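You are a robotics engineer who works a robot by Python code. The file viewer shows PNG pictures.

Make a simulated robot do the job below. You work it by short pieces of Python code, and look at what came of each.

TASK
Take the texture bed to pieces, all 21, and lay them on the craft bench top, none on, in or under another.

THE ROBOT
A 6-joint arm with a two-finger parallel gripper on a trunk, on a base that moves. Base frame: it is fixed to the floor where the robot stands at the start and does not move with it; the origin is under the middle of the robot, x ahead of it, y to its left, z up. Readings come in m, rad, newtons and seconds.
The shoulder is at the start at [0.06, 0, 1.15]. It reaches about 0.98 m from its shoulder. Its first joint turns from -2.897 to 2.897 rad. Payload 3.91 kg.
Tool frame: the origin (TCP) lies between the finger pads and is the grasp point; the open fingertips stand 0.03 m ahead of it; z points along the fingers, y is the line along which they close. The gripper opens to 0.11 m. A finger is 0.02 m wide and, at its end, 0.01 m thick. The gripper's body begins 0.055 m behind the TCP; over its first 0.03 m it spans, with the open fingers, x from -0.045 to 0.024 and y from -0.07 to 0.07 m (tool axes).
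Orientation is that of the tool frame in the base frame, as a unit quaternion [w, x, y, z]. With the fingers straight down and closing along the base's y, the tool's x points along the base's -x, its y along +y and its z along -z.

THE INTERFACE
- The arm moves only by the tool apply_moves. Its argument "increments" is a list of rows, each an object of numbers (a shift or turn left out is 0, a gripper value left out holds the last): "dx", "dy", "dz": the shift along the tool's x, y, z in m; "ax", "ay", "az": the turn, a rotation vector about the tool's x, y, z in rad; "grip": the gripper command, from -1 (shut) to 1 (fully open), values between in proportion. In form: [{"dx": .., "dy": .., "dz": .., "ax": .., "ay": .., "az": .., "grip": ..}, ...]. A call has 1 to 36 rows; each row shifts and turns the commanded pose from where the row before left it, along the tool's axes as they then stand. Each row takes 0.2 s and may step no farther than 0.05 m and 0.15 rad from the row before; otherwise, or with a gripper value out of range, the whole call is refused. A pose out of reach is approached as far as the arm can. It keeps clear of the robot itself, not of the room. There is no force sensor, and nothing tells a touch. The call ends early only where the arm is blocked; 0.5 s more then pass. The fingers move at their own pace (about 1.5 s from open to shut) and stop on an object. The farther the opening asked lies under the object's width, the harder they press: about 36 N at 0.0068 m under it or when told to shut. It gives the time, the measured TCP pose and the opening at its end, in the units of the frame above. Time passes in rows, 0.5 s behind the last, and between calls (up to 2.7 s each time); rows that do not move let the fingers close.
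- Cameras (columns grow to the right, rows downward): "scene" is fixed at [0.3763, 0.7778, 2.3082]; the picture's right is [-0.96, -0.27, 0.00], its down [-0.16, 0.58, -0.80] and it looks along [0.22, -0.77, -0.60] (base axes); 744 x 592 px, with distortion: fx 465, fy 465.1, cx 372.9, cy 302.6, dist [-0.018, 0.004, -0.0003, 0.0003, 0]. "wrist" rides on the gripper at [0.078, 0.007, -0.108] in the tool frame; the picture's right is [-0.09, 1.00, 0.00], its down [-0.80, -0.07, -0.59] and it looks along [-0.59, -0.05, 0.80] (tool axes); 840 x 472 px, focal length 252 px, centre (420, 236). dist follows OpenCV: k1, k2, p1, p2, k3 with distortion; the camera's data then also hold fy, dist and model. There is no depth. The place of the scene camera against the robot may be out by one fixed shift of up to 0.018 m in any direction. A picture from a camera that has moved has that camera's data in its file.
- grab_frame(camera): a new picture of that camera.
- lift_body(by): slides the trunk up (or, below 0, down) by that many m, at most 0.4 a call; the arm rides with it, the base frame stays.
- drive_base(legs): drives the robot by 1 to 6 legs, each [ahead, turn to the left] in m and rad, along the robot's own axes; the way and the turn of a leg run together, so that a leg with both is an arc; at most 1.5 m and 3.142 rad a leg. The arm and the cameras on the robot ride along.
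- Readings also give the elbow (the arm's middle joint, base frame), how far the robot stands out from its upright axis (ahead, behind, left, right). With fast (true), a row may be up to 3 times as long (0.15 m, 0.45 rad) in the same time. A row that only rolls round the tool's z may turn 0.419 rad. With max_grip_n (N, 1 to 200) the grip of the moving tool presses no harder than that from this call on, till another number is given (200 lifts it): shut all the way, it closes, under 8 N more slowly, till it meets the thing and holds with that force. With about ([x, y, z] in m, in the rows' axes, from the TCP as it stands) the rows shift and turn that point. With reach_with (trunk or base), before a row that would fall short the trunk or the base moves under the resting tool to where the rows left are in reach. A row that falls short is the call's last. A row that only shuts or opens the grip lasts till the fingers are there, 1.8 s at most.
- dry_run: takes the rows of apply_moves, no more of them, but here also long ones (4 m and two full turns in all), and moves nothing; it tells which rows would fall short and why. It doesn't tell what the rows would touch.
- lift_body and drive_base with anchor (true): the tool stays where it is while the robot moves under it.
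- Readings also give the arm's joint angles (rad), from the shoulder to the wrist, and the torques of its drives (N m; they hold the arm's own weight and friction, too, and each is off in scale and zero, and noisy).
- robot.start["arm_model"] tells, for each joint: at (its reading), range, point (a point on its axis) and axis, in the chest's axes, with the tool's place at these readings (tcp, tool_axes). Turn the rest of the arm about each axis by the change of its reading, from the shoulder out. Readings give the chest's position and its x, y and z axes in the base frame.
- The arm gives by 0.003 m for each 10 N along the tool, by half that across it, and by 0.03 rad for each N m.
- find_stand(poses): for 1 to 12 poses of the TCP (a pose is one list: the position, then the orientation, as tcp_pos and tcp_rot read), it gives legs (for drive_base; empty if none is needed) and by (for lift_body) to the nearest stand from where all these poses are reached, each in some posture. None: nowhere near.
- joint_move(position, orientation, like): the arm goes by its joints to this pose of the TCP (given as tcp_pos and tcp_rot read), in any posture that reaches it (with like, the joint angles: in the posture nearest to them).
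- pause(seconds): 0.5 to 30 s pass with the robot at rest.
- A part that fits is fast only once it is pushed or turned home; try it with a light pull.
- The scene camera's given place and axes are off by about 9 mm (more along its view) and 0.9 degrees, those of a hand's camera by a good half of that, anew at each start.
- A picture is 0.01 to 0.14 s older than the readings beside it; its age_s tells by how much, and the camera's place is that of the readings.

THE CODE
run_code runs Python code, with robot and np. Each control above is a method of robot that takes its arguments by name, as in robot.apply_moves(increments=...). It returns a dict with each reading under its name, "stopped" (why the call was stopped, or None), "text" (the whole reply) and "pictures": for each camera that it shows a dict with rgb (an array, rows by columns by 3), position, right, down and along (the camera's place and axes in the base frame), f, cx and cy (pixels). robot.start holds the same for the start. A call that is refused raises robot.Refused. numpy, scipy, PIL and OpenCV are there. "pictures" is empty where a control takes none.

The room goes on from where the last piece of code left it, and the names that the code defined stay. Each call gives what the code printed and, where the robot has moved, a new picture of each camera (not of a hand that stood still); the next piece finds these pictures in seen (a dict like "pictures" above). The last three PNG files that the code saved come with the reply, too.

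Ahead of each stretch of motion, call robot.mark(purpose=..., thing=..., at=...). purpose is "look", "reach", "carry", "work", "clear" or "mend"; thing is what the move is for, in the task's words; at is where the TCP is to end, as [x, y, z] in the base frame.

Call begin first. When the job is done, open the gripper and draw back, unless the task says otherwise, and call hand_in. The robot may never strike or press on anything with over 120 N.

Request:
begin()

```text
The code runs in /workdir/runs/start0.
clock: 0.0
tcp_pos: [0.196, -0.3749, 1.2325]
tcp_rot: [0.0, 0.0, 1.0, 0.0]
grip_width: 0.1099
joint angles: [1.222, 0.016, 0.0, 1.962, 0.0, 1.162, -1.22]
joint torques: [-0.85, -12.12, -0.41, -8.86, -0.13, -0.01, 0.17]
elbow: [0.0734, -0.0412, 1.5483]
trunk travel left (down, up): [-0.575, 0.035]
robot x, y, heading: [-0.0004, -0.0004, 0.003]
stands out: [0.26, 0.26, 0.263, 0.445]
chest position: [0.0002, -0.0009, 1.1504]
chest axes: [[1.0, 0.0001, 0.0], [-0.0001, 1.0, 0.0], [0.0, 0.0, 1.0]]
at 0 s; pictures: scene, wrist
```

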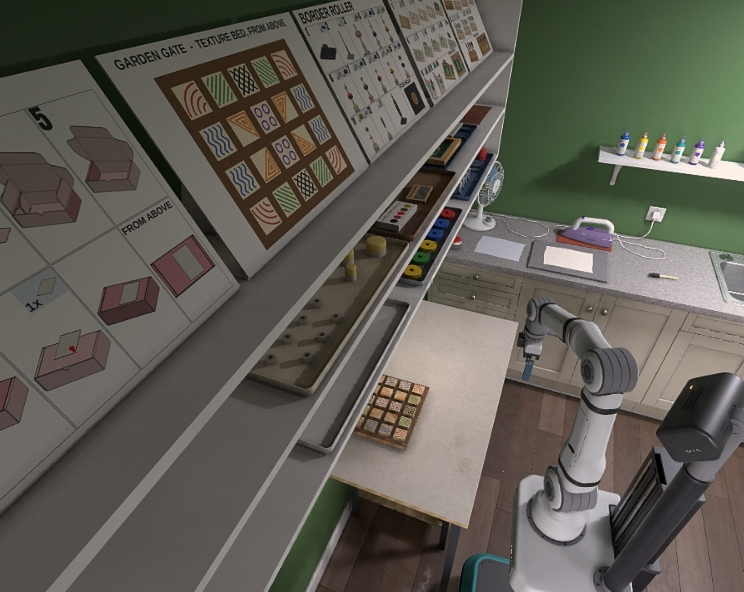

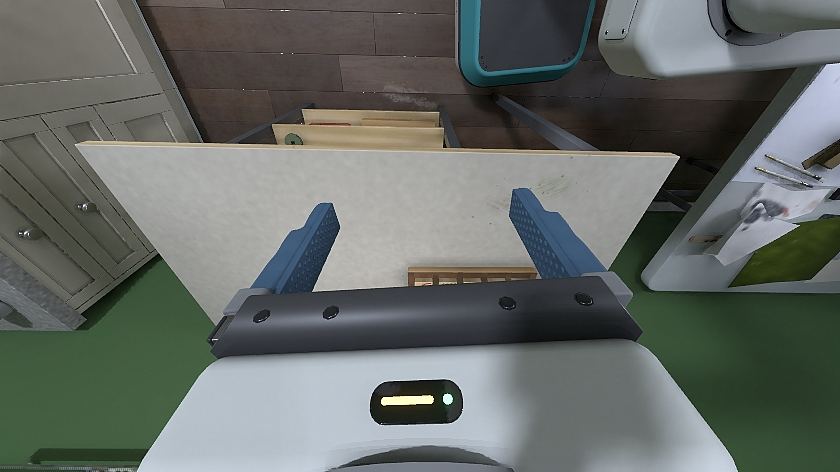

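```python
import cv2, json
from PIL import Image
s=robot.start
for k,v in s.items():
    if k!='pictures': print(k, v)
for c,p in s['pictures'].items():
    print(c,{k:(v if k!='rgb' else v.shape) for k,v in p.items()})
im=s['pictures']['scene']['rgb']
Image.fromarray(im[280:540,320:540]).resize((880,1040),Image.LANCZOS).save('a.png')
Image.fromarray(im[360:460,345:445]).resize((1000,1000),Image.BICUBIC).save('b.png')
Image.fromarray(im[0:290,90:400]).resize((1240,1160),Image.BICUBIC).save('c.png')
```

```text
stopped None
text clock: 0.0
tcp_pos: [0.196, -0.3749, 1.2325]
tcp_rot: [0.0, 0.0, 1.0, 0.0]
grip_width: 0.1099
joint angles: [1.222, 0.016, 0.0, 1.962, 0.0, 1.162, -1.22]
joint torques: [-0.85, -12.12, -0.41, -8.86, -0.13, -0.01, 0.17]
elbow: [0.0734, -0.0412, 1.5483]
trunk travel left (down, up): [-0.575, 0.035]
robot x, y, heading: [-0.0004, -0.0004, 0.003]
stands out: [0.26, 0.26, 0.263, 0.445]
chest position: [0.0002, -0.0009, 1.1504]
chest axes: [[1.0, 0.0001, 0.0], [-0.0001, 1.0, 0.0], [0.0, 0.0, 1.0]]
clock 0.0
tcp_pos [0.196, -0.3749, 1.2325]
tcp_rot [0.0, 0.0, 1.0, 0.0]
grip_width 0.1099
joint angles [1.222, 0.016, 0.0, 1.962, 0.0, 1.162, -1.22]
joint torques [-0.85, -12.12, -0.41, -8.86, -0.13, -0.01, 0.17]
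elbow [0.0734, -0.0412, 1.5483]
trunk travel left (down, up) [-0.575, 0.035]
robot x, y, heading [-0.0004, -0.0004, 0.003]
stands out [0.26, 0.26, 0.263, 0.445]
chest position [0.0002, -0.0009, 1.1504]
chest axes [[1.0, 0.0001, 0.0], [-0.0001, 1.0, 0.0], [0.0, 0.0, 1.0]]
arm_model {'at': [1.22121, 0.01623, 0.0, 1.96262, -0.00035, 1.16256, -1.22051], 'range': [[-2.86234, 2.86234], [-1.46608, 2.05949], [0.0, 0.0], [0.03491, 2.56563], [-2.86234, 2.86234], [-2.00713, 2.00713], [-3.00197, 3.00197]], 'point': [[0.06, 0.0, -0.1598], [0.06, 0.0, 0.0002], [0.0607, -0.0018, 0.1201], [0.0752, -0.0416, 0.3995], [0.1175, -0.1578, 0.3872], [0.1966, -0.3748, 0.2874], [0.1966, -0.3748, 0.2174]], 'axis': [[0.0, 0.0, -1.0], [0.9395, 0.3424, 0.0], [0.0, 0.0, 0.0], [0.9395, 0.3424, 0.0], [0.3143, -0.8624, -0.3968], [0.9395, 0.3426, -0.0004], [-0.0003, -0.0004, -1.0]], 'slides': [False, False, False, False, False, False, False], 'tcp': [0.1966, -0.3749, 0.0824], 'tool_axes': [[-1.0, 0.0006, 0.0003], [0.0006, 1.0, -0.0004], [-0.0003, -0.0004, -1.0]]}
scene {'position': array([0.3763, 0.7778, 2.3082]), 'right': array([-0.9631, -0.2692,  0.    ]), 'down': array([-0.1616,  0.578 , -0.7999]), 'along': array([ 0.2154, -0.7703, -0.6002]), 'f': 465.0, 'cx': 372.9, 'cy': 302.6, 'fy': 465.1, 'dist': array([-0.018 ,  0.004 , -0.0003,  0.0003,  0.    ]), 'model': 'radial', 'age_s': 0.04, 'rgb': (592, 744, 3)}
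wrist {'position': array([ 0.1208, -0.3682,  1.3399]), 'right': array([ 8.96e-02,  9.96e-01, -7.00e-04]), 'down': array([ 0.8004, -0.0716,  0.5951]), 'along': array([ 0.5927, -0.0539, -0.8036]), 'f': 252.5, 'cx': 420.0, 'cy': 236.0, 'age_s': 0.033, 'rgb': (472, 840, 3)}
at 0 s; pictures: a.png, b.png, c.png
```

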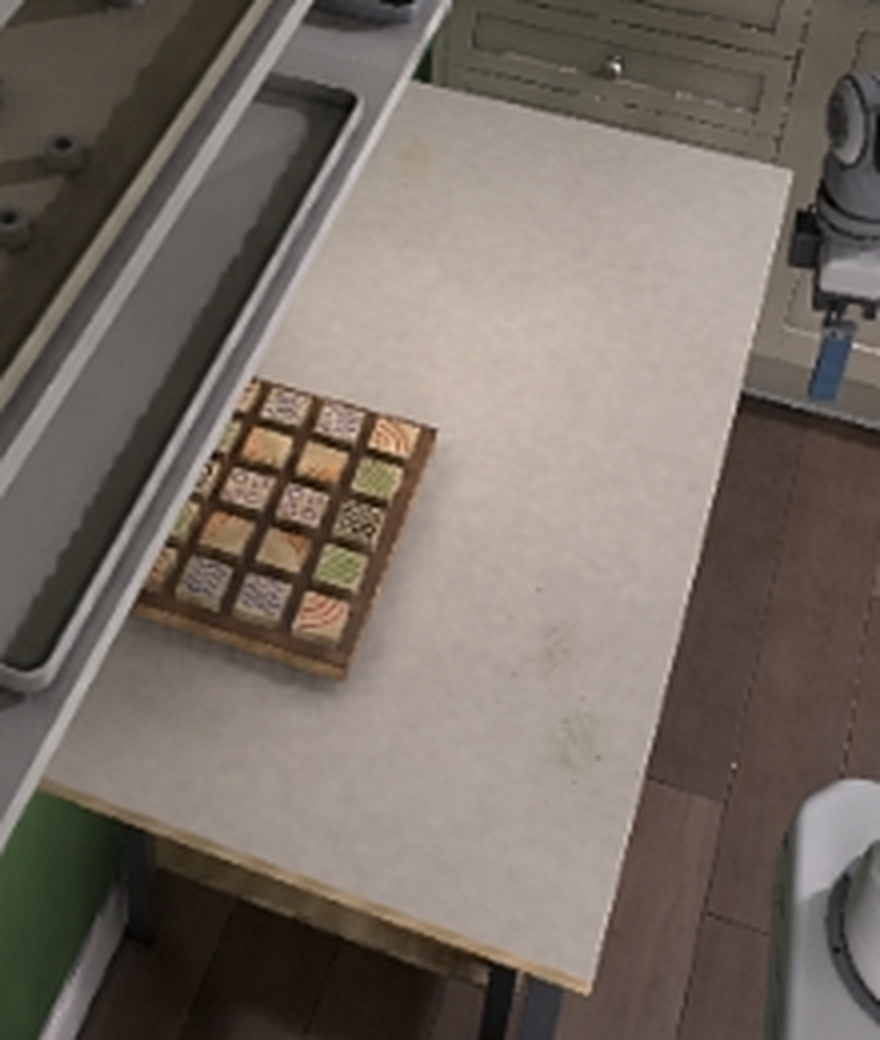

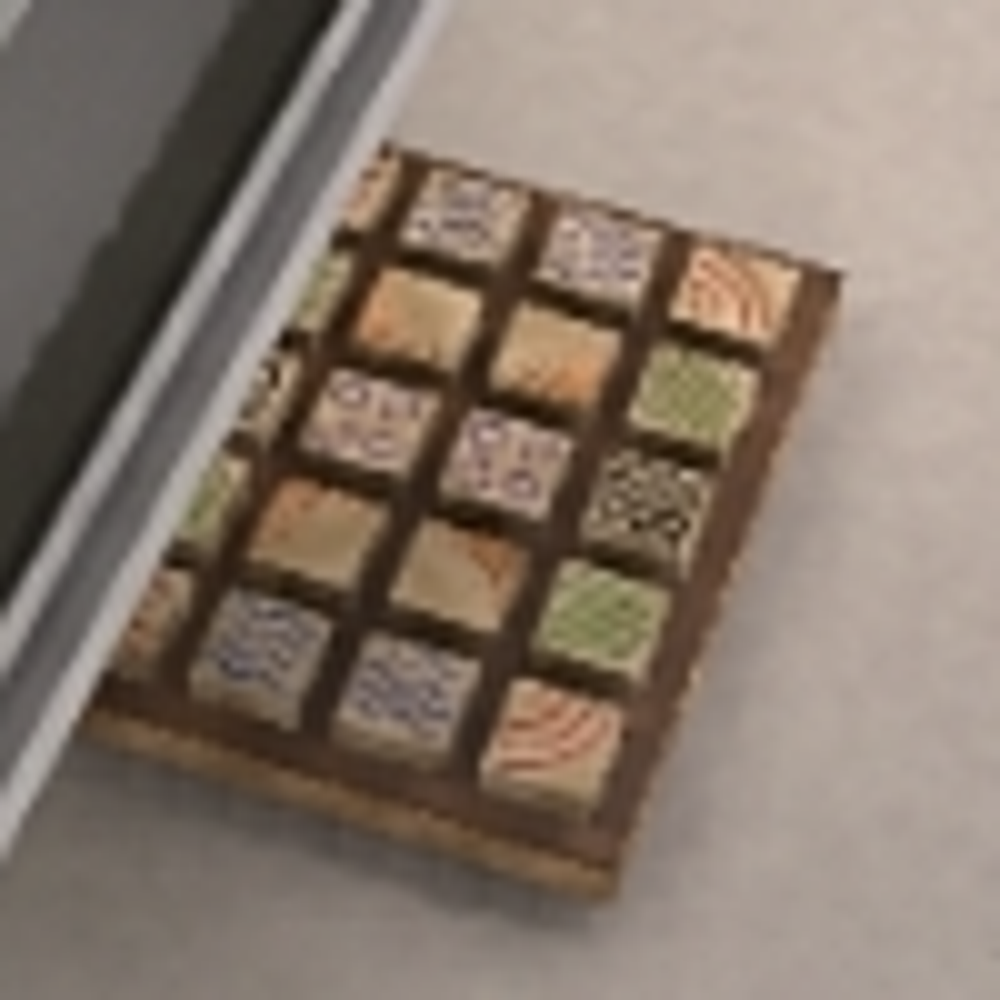

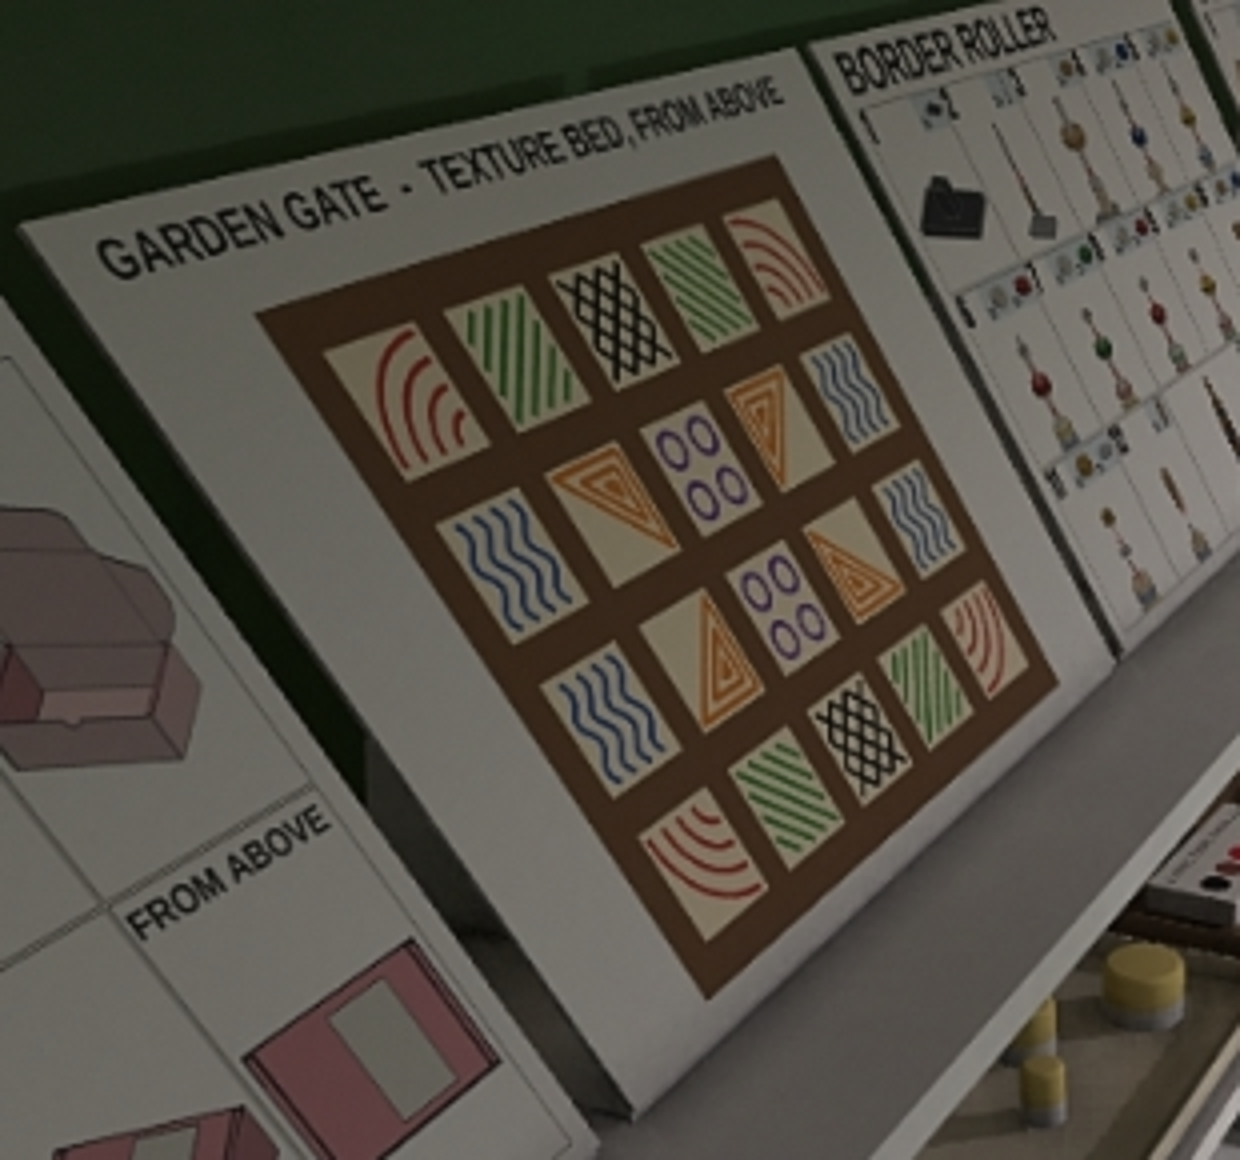

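```python
from scipy.spatial.transform import Rotation as Rot
def ray(p,u,v):
    K=np.array([[p['f'],0,p['cx']],[0,p.get('fy',p['f']),p['cy']],[0,0,1]])
    d=np.array(p.get('dist',np.zeros(5)),float)
    x,y=cv2.undistortPoints(np.array([[[u,v]]],float),K,d)[0,0]
    r=x*np.array(p['right'])+y*np.array(p['down'])+np.array(p['along'])
    return np.array(p['position']),r/np.linalg.norm(r)
def onz(p,u,v,z):
    o,r=ray(p,u,v); return o+r*(z-o[2])/r[2]
def tri(obs):
    A=np.zeros((3,3));b=np.zeros(3);rs=[]
    for p,u,v in obs:
        o,r=ray(p,u,v);M=np.eye(3)-np.outer(r,r);A+=M;b+=M@o;rs.append((o,M))
    x=np.linalg.solve(A,b)
    return x,[float(np.linalg.norm(M@(x-o))) for o,M in rs]
def proj(p,X):
    X=np.atleast_2d(X)-np.array(p['position'])
    c=np.stack([X@np.array(p['right']),X@np.array(p['down']),X@np.array(p['along'])],1)
    K=np.array([[p['f'],0,p['cx']],[0,p.get('fy',p['f']),p['cy']],[0,0,1]])
    d=np.array(p.get('dist',np.zeros(5)),float)
    return cv2.projectPoints(c,np.zeros(3),np.zeros(3),K,d)[0][:,0]
S0=s['pictures']['scene'];W0=s['pictures']['wrist']
np.set_printoptions(precision=4,suppress=True)
print(tri([(S0,467.8,525.5),(W0,680,156)]))
print(tri([(S0,517.8,322.5),(W0,76,144)]))
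print(tri([(S0,429.2,387),(W0,408,272)]))
Image.fromarray(W0['rgb'][230:310,390:570]).resize((1440,640),Image.BICUBIC).save('a.png')
Image.fromarray(S0['rgb'][0:592,200:540]).resize((850,1480),Image.BICUBIC).save('b.png')
```

```text
(array([0.2923, 0.0235, 0.9485]), [0.0014820564584053894, 0.0014820564584052712])
(array([ 0.1879, -0.9275,  0.9657]), [0.03040375928303108, 0.030403759283031396])
(array([ 0.4878, -0.4364,  0.9869]), [0.019577071413226177, 0.019577071413225882])
at 0 s; pictures: a.png, b.png
```

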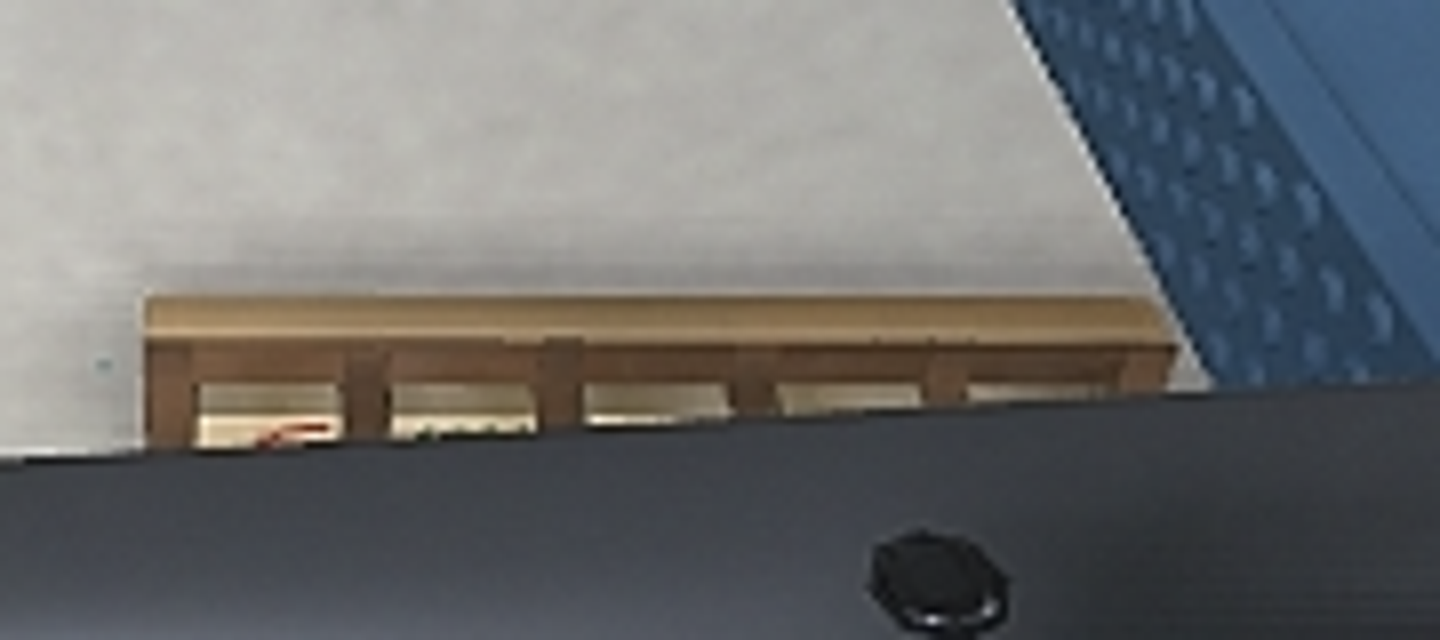

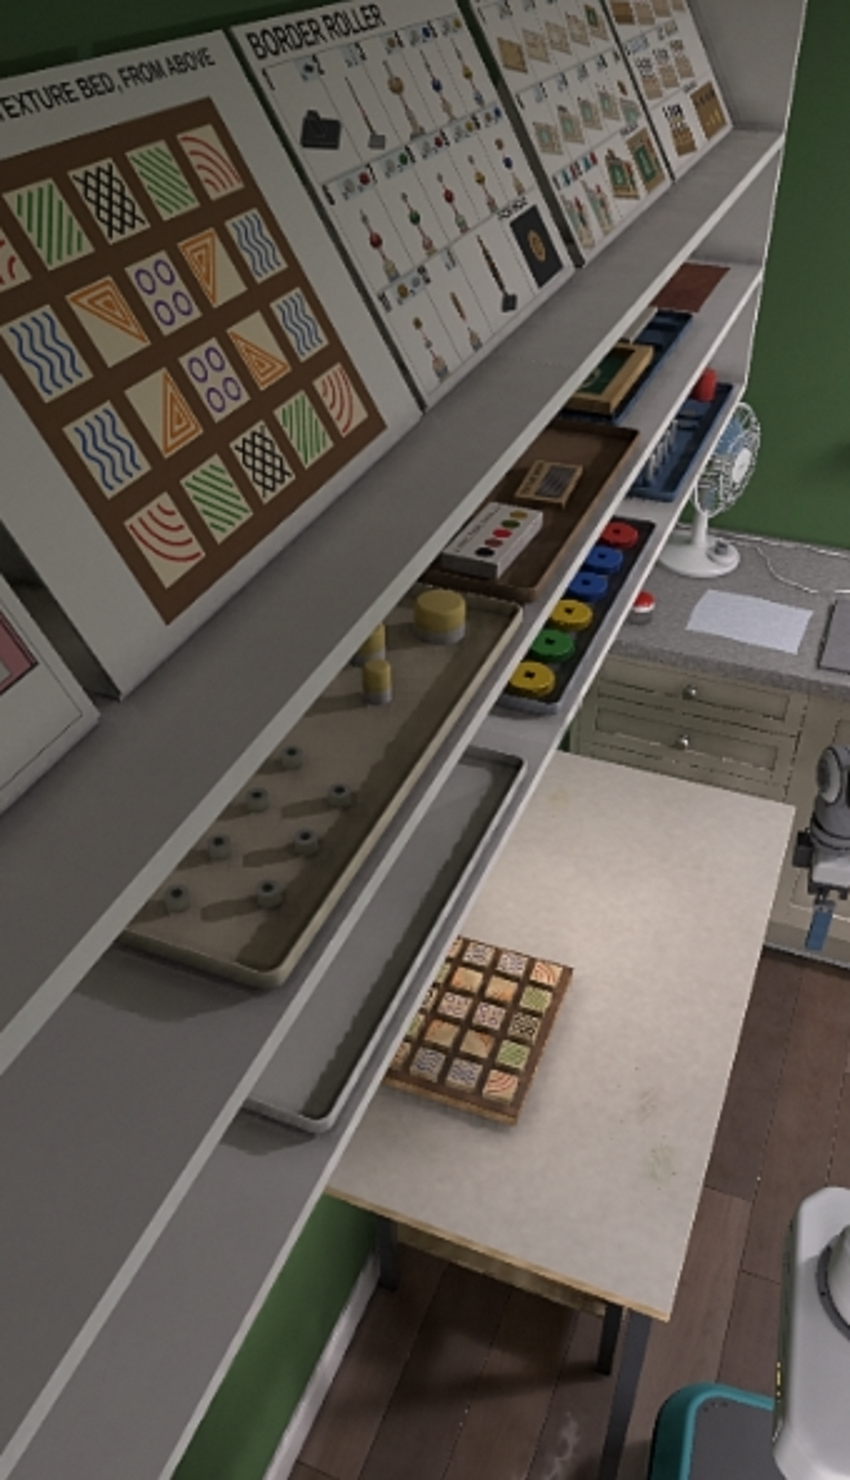

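```python
for z in (0.9,0.93,0.95,0.97):
    print('z',z)
    print(' wrist',[onz(W0,u,v,z)[:2] for u,v in [(680,156),(76,144),(408.2,267),(532,267.2),(612,265),(217,326)]])
    print(' scene',[onz(S0,u,v,z)[:2] for u,v in [(467.8,525.5),(517.8,322.5),(405.8,450),(332,475),(424,301)]])
    print(' bed top scene',[onz(S0,u,v,z+0.02)[:2] for u,v in [(429.5,387.3),(406.5,447),(354,430.5),(384,374.5)]])
# shelf front edges
for nm,pts in {'low':[(265,591),(331,476),(424,296),(490,168)],'mid':[(200,578),(298,445),(425,226),(504,107)],'top':[(50,590),(200,421),(400,184),(512,54)]}.items():
    for z in (1.4,1.5,1.6,1.7,1.8,1.9):
        print(nm,z,[onz(S0,u,v,z)[:2] for u,v in pts])
```

```text
z 0.9
 wrist [array([0.3119, 0.0724]), array([ 0.198 , -0.9657]), array([ 0.5344, -0.434 ]), array([ 0.5613, -0.1399]), array([0.5708, 0.0475]), array([ 0.7208, -1.0234])]
 scene [array([ 0.2908, -0.004 ]), array([ 0.1719, -1.0632]), array([ 0.5343, -0.2209]), array([ 0.7533, -0.0563]), array([ 0.6358, -1.1122])]
 bed top scene [array([ 0.504 , -0.5206]), array([ 0.5323, -0.2195]), array([ 0.7318, -0.2375]), array([ 0.6973, -0.5402])]
z 0.93
 wrist [array([0.2989, 0.0423]), array([ 0.1928, -0.925 ]), array([ 0.5062, -0.4295]), array([ 0.5312, -0.1555]), array([0.5402, 0.0191]), array([ 0.6799, -0.9787])]
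 scene [array([0.2926, 0.0127]), array([ 0.1763, -1.024 ]), array([ 0.5309, -0.1996]), array([ 0.7453, -0.0386]), array([ 0.6303, -1.072 ])]
 bed top scene [array([ 0.5012, -0.4925]), array([ 0.529 , -0.1979]), array([ 0.7241, -0.2156]), array([ 0.6904, -0.5117])]
z 0.95
 wrist [array([0.2902, 0.0223]), array([ 0.1893, -0.8978]), array([ 0.4874, -0.4265]), array([ 0.5112, -0.1659]), array([0.5197, 0.0002]), array([ 0.6526, -0.9489])]
 scene [array([0.2938, 0.0238]), array([ 0.1792, -0.9979]), array([ 0.5287, -0.1854]), array([ 0.7399, -0.0267]), array([ 0.6266, -1.0451])]
 bed top scene [array([ 0.4994, -0.4738]), array([ 0.5267, -0.1836]), array([ 0.719 , -0.2009]), array([ 0.6858, -0.4927])]
z 0.97
 wrist [array([0.2815, 0.0023]), array([ 0.1857, -0.8706]), array([ 0.4686, -0.4235]), array([ 0.4912, -0.1762]), array([ 0.4992, -0.0187]), array([ 0.6253, -0.9192])]
 scene [array([0.295 , 0.0349]), array([ 0.1821, -0.9717]), array([ 0.5264, -0.1712]), array([ 0.7346, -0.0149]), array([ 0.6229, -1.0183])]
 bed top scene [array([ 0.4976, -0.4551]), array([ 0.5245, -0.1692]), array([ 0.7139, -0.1863]), array([ 0.6811, -0.4737])]
low 1.4 [array([0.6568, 0.4922]), array([0.6207, 0.2427]), array([ 0.5488, -0.4685]), array([ 0.4237, -1.7031])]
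low 1.5 [array([0.6259, 0.5236]), array([0.5938, 0.3017]), array([ 0.5298, -0.3313]), array([ 0.4185, -1.4299])]
low 1.6 [array([0.595 , 0.5551]), array([0.5669, 0.3606]), array([ 0.5108, -0.1941]), array([ 0.4133, -1.1568])]
low 1.7 [array([0.5641, 0.5865]), array([0.54  , 0.4195]), array([ 0.4918, -0.0568]), array([ 0.4081, -0.8836])]
low 1.8 [array([0.5332, 0.618 ]), array([0.5131, 0.4784]), array([0.4728, 0.0804]), array([ 0.4028, -0.6104])]
low 1.9 [array([0.5024, 0.6494]), array([0.4862, 0.5373]), array([0.4538, 0.2176]), array([ 0.3976, -0.3373])]
mid 1.4 [array([0.7808, 0.5048]), array([0.7214, 0.1878]), array([ 0.6363, -0.9589]), array([ 0.4146, -2.9947])]
mid 1.5 [array([0.7363, 0.5349]), array([0.6834, 0.2528]), array([ 0.6076, -0.7677]), array([ 0.4104, -2.5793])]
mid 1.6 [array([0.6918, 0.5649]), array([0.6454, 0.3177]), array([ 0.579 , -0.5765]), array([ 0.4062, -2.1639])]
mid 1.7 [array([0.6472, 0.595 ]), array([0.6074, 0.3827]), array([ 0.5504, -0.3853]), array([ 0.402 , -1.7486])]
mid 1.8 [array([0.6027, 0.6251]), array([0.5694, 0.4477]), array([ 0.5218, -0.194 ]), array([ 0.3978, -1.3332])]
mid 1.9 [array([0.5581, 0.6551]), array([0.5314, 0.5126]), array([ 0.4931, -0.0028]), array([ 0.3935, -0.9178])]
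top 1.4 [array([1.0296, 0.5977]), array([0.9786, 0.1886]), array([ 0.836, -1.363]), array([ 0.4435, -5.42  ])]
top 1.5 [array([0.9577, 0.6175]), array([0.9123, 0.2535]), array([ 0.7854, -1.1273]), array([ 0.4361, -4.7375])]
top 1.6 [array([0.8858, 0.6374]), array([0.846 , 0.3183]), array([ 0.7348, -0.8916]), array([ 0.4287, -4.0551])]
top 1.7 [array([0.8138, 0.6572]), array([0.7797, 0.3832]), array([ 0.6842, -0.6558]), array([ 0.4213, -3.3727])]
top 1.8 [array([0.7419, 0.677 ]), array([0.7133, 0.4481]), array([ 0.6336, -0.4201]), array([ 0.4139, -2.6903])]
top 1.9 [array([0.6699, 0.6968]), array([0.647, 0.513]), array([ 0.5829, -0.1844]), array([ 0.4065, -2.0078])]
at 0 s; pictures: none, as the robot has not moved
```

```python
def q2R(q): return Rot.from_quat([q[1],q[2],q[3],q[0]]).as_matrix()
def R2q(R):
    q=Rot.from_matrix(R).as_quat(); return [q[3],q[0],q[1],q[2]]
RD=np.diag([-1.,1,-1])
def Ryaw(a): return Rot.from_euler('z',a).as_matrix()@RD
cmd={'p':np.array(s['tcp_pos'],float),'R':q2R(s['tcp_rot']),'g':1.0}
def w2g(w): return float(np.clip(w/0.11*2-1,-1,1))
def rows_from(poses,p0=None,R0=None):
    p=cmd['p'].copy() if p0 is None else p0; R=cmd['R'].copy() if R0 is None else R0
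    rows=[]
    for P,Rn,g in poses:
        d=R.T@(np.array(P)-p); a=Rot.from_matrix(R.T@Rn).as_rotvec()
        r=dict(dx=float(d[0]),dy=float(d[1]),dz=float(d[2]),ax=float(a[0]),ay=float(a[1]),az=float(a[2]))
        if g is not None: r['grip']=float(g)
        rows.append(r); p=np.array(P,float);R=Rn
    return rows
yaw0=np.radians(-6.0)
for P in [(0.67,-0.45,0.98),(0.67,-0.45,1.05),(0.68,-0.47,1.05),(0.70,-0.22,1.0),(0.30,-0.1,0.98),(0.28,-0.6,0.98)]:
    r=robot.dry_run(increments=rows_from([(P,Ryaw(yaw0),None)]))
    print(P,r['text'])
print(onz(S0,345,512,0.0),onz(S0,312,588,0.0),onz(S0,352,515,0.0), onz(S0,443,590,0.0))
```

```text
(0.67, -0.45, 0.98) every row is in reach
(0.67, -0.45, 1.05) every row is in reach
(0.68, -0.47, 1.05) would fall short: row 1 (row 1: the arm is stretched; short by 0.014 m and 0.0 rad; no clear posture reaches the last pose from here; it does with the base 0.1 m ahead and 0.0 to the left; it does with the tool turned by [-0.052, -0.524, 0.0] rad about the base axes; with reach_with the robot looks for a place from which the rows are in reach)
(0.7, -0.22, 1.0) every row is in reach
(0.3, -0.1, 0.98) would fall short: row 1 (row 1: joint 3 at its end (1 is at the shoulder); short by 0.108 m and 0.035 rad; the last pose is in reach with the trunk moved by -0.1 m; with reach_with the robot looks for a place from which the rows are in reach)
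(0.28, -0.6, 0.98) every row is in reach
[ 0.8573 -0.4048  0.    ] [ 0.888  -0.0183  0.    ] [ 0.8175 -0.3992  0.    ] [ 0.3106 -0.171   0.    ]
at 0 s; pictures: scene, wrist
```

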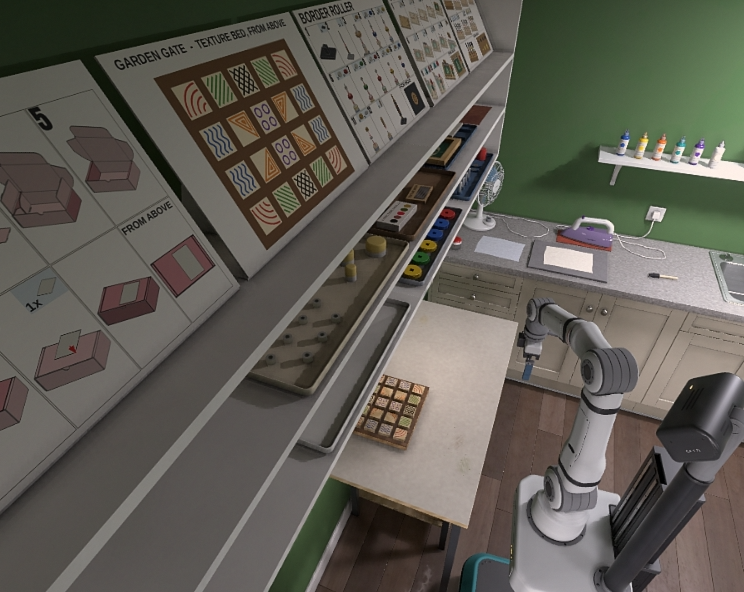

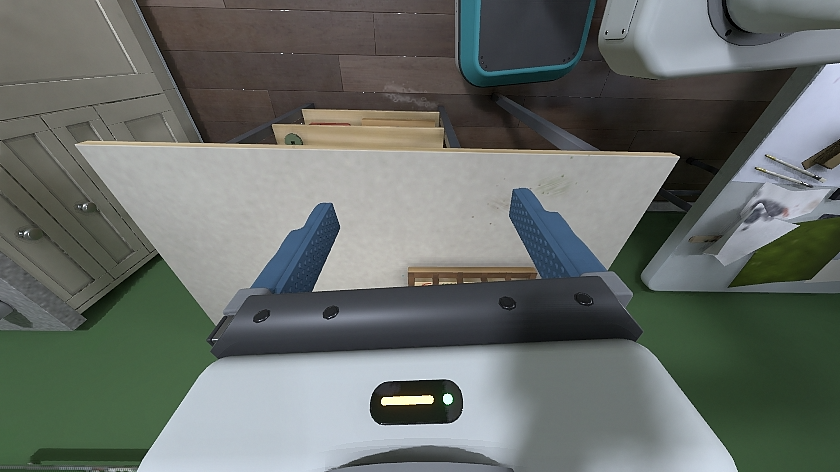

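```python
a=np.radians(-6.3);e1=np.array([np.cos(a),np.sin(a),0]);e2=np.array([-np.sin(a),np.cos(a),0])
C=np.array(S0['position'])
print('wall d',[(onz(S0,u,v,0)-C)@e1 for u,v in [(345,512),(312,588),(352,515),(318,590)]])
for dw in (0.52,0.56,0.60):
    o,r=ray(S0,95,56.5);T=o+r*dw/(r@e1)
    o,r=ray(S0,249,280);B=o+r*((T-C)@e2)/(r@e2)
    hz=C[2]-B[2]
    o,r=ray(S0,200,421);E=o+r*hz/-r[2];d=(E-C)@e1
    o,r=ray(S0,331,476);L=o+r*d/(r@e1)
    print(dw,'top',T,'bottom',B,'front d',d,'low shelf',L)
Image.fromarray(S0['rgb'][420:592,250:480]).resize((1150,860),Image.BICUBIC).save('a.png')
Image.fromarray(np.clip(S0['rgb'][0:320,0:320].astype(float)*2,0,255).astype(np.uint8)).resize((1120,1120),Image.BICUBIC).save('b.png')
Image.fromarray(S0['rgb'][0:260,420:600]).resize((900,1300),Image.BICUBIC).save('c.png')
```

```text
wall d [np.float64(0.6078646936996385), np.float64(0.5959639117144283), np.float64(0.5676559523672984), np.float64(0.5666956691190728)]
0.52 top [0.8457 0.2908 2.2164] bottom [0.6866 0.3083 1.9455] front d 0.26489148202341695 low shelf [0.5909 0.308  1.5107]
0.56 top [0.8818 0.2533 2.2093] bottom [0.7105 0.2722 1.9176] front d 0.2852677498713721 low shelf [0.6074 0.2718 1.4494]
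0.6 top [0.9179 0.2158 2.2023] bottom [0.7344 0.2361 1.8897] front d 0.30564401771932725 low shelf [0.624  0.2357 1.3881]
at 0 s; pictures: a.png, b.png, c.png
```

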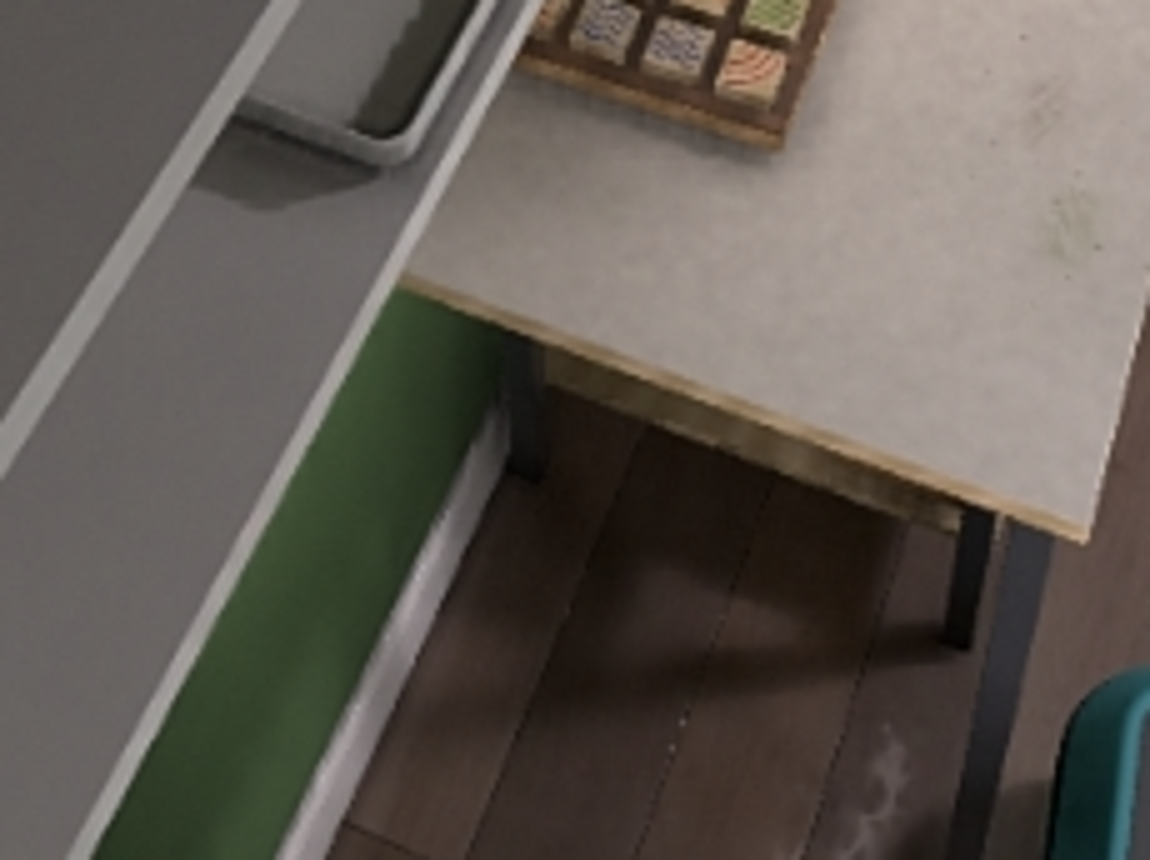

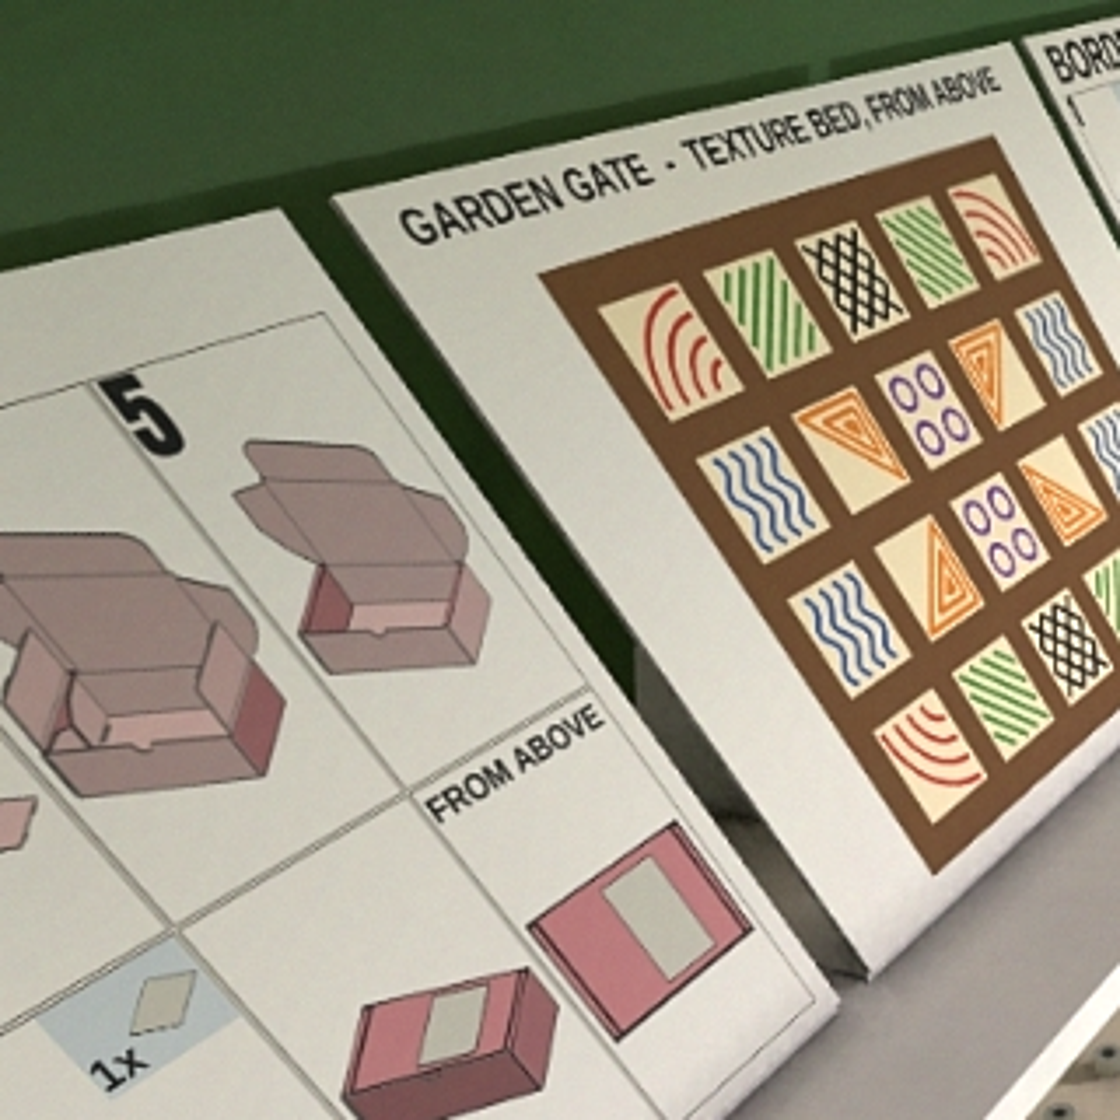

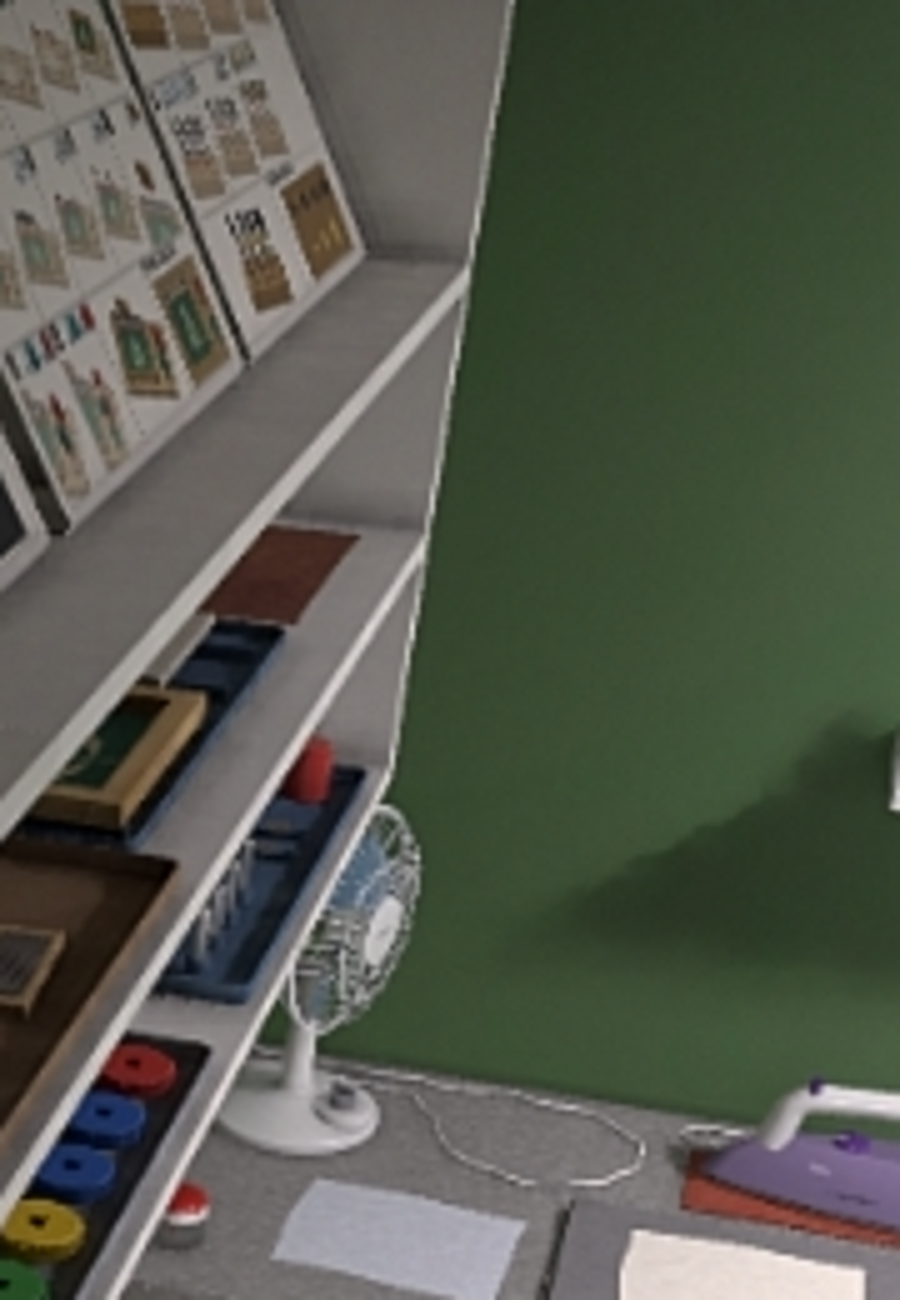

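```python
from scipy.spatial.transform import Slerp
LOG=[]
def send(poses,**kw):
    rows=rows_from(poses)
    r=robot.apply_moves(increments=rows,**kw)
    cmd['p']=np.array(poses[-1][0],float);cmd['R']=poses[-1][1]
    for _,_,g in poses:
        if g is not None: cmd['g']=g
    LOG.append(r)
    e=np.array(r['tcp_pos'])-cmd['p']; ea=Rot.from_matrix(q2R(r['tcp_rot'])@cmd['R'].T).as_rotvec()
    print('t',r['clock'],'tcp',r['tcp_pos'],'err mm',np.round(e*1000,1),'rot mrad',np.round(ea*1000,1),'w',r['grip_width'],'stopped',r['stopped'])
    return r
def line(P,R,n,g=None):
    p0,R0=cmd['p'],cmd['R'];sl=Slerp([0,1],Rot.from_matrix([R0,R]));out=[]
    for i in range(1,n+1):
        t=i/n;u=0.5*t+0.5*(3*t*t-2*t**3)
        out.append((p0+(np.array(P)-p0)*u,sl(u).as_matrix(),g))
    return out
robot.mark(purpose='reach',thing='texture bed, front row of blocks',at=[0.53,-0.30,1.10])
r=send(line((0.53,-0.30,1.10),Ryaw(yaw0),10))
print(r['text']);print(r['pictures'].keys())
```

```text
t 2.5 tcp [0.5306, -0.2992, 1.1007] err mm [0.6 0.8 0.7] rot mrad [-3.8  4.2  2.7] w 0.1099 stopped None
clock: 2.5
tcp_pos: [0.5306, -0.2992, 1.1007]
tcp_rot: [-0.002, 0.051, 0.999, -0.002]
grip_width: 0.1099
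joint angles: [0.564, 0.513, 0.0, 1.649, -0.005, 0.979, -0.457]
joint torques: [-0.42, -22.83, -0.58, -8.4, -0.16, 0.0, 0.15]
elbow: [0.2531, -0.1243, 1.4804]
joints allow a turn about the tool's z of: [3.491, -2.443]
trunk travel left (down, up): [-0.575, 0.035]
robot x, y, heading: [-0.0004, -0.0004, 0.003]
stands out: [0.588, 0.26, 0.263, 0.37]
chest position: [0.0001, -0.0009, 1.1505]
chest axes: [[1.0, 0.0, 0.0001], [0.0, 1.0, 0.0], [-0.0001, 0.0, 1.0]]
dict_keys([])
at 2 s; pictures: scene, wrist
```

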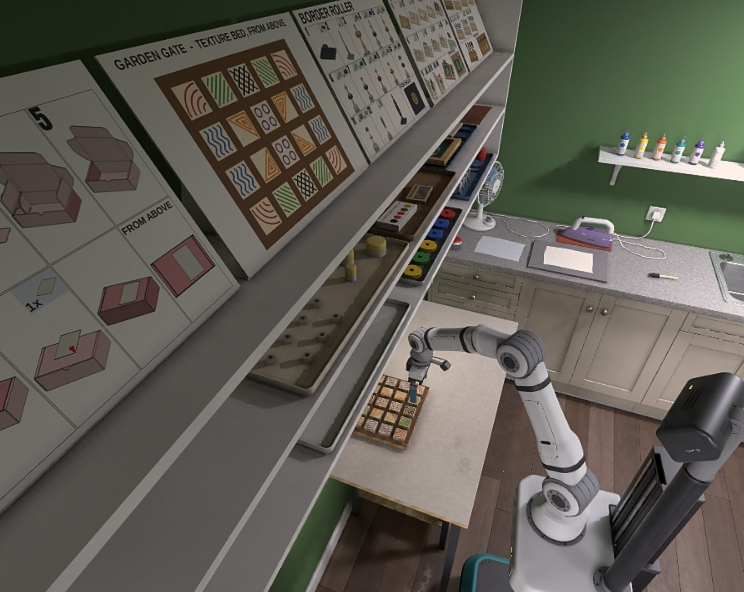

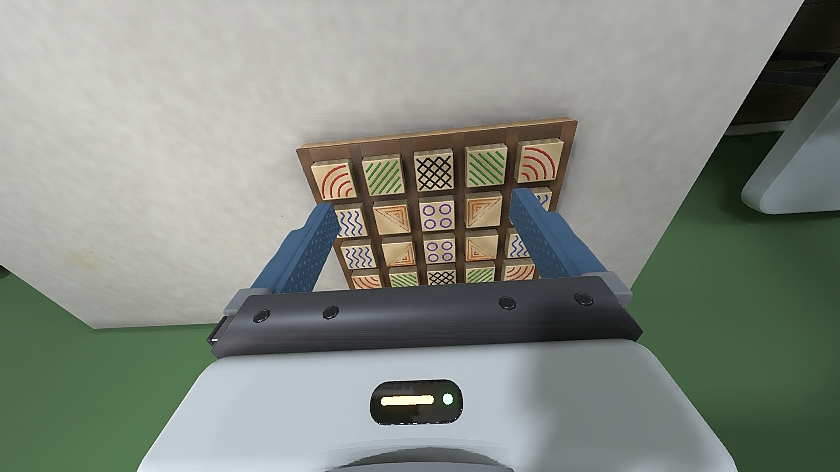

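```python
W1=seen['wrist'];S1=seen['scene'];r1=r
print({k:v for k,v in W1.items() if k!='rgb'})
def crop(p,x0,y0,x1,y1,k,name,pts=None):
    im=cv2.resize(p['rgb'][y0:y1,x0:x1],None,fx=k,fy=k,interpolation=cv2.INTER_CUBIC)
    if pts is not None:
        for u,v in pts:
            cv2.drawMarker(im,(int(round((u-x0+.5)*k-.5)),int(round((v-y0+.5)*k-.5))),(0,255,255),cv2.MARKER_CROSS,9,1)
    Image.fromarray(im).save(name)
crop(W1,285,105,595,300,5,'a.png')
crop(W1,290,130,450,250,9,'b.png')
crop(W1,430,110,590,230,9,'c.png')
```

```text
{'position': array([ 0.4554, -0.2848,  1.2086]), 'right': array([ 0.1909,  0.9816, -0.0028]), 'down': array([ 0.7909, -0.1522,  0.5927]), 'along': array([ 0.5814, -0.1154, -0.8054]), 'f': 252.5, 'cx': 420.0, 'cy': 236.0, 'age_s': 0.043}
at 2 s; pictures: a.png, b.png, c.png
```

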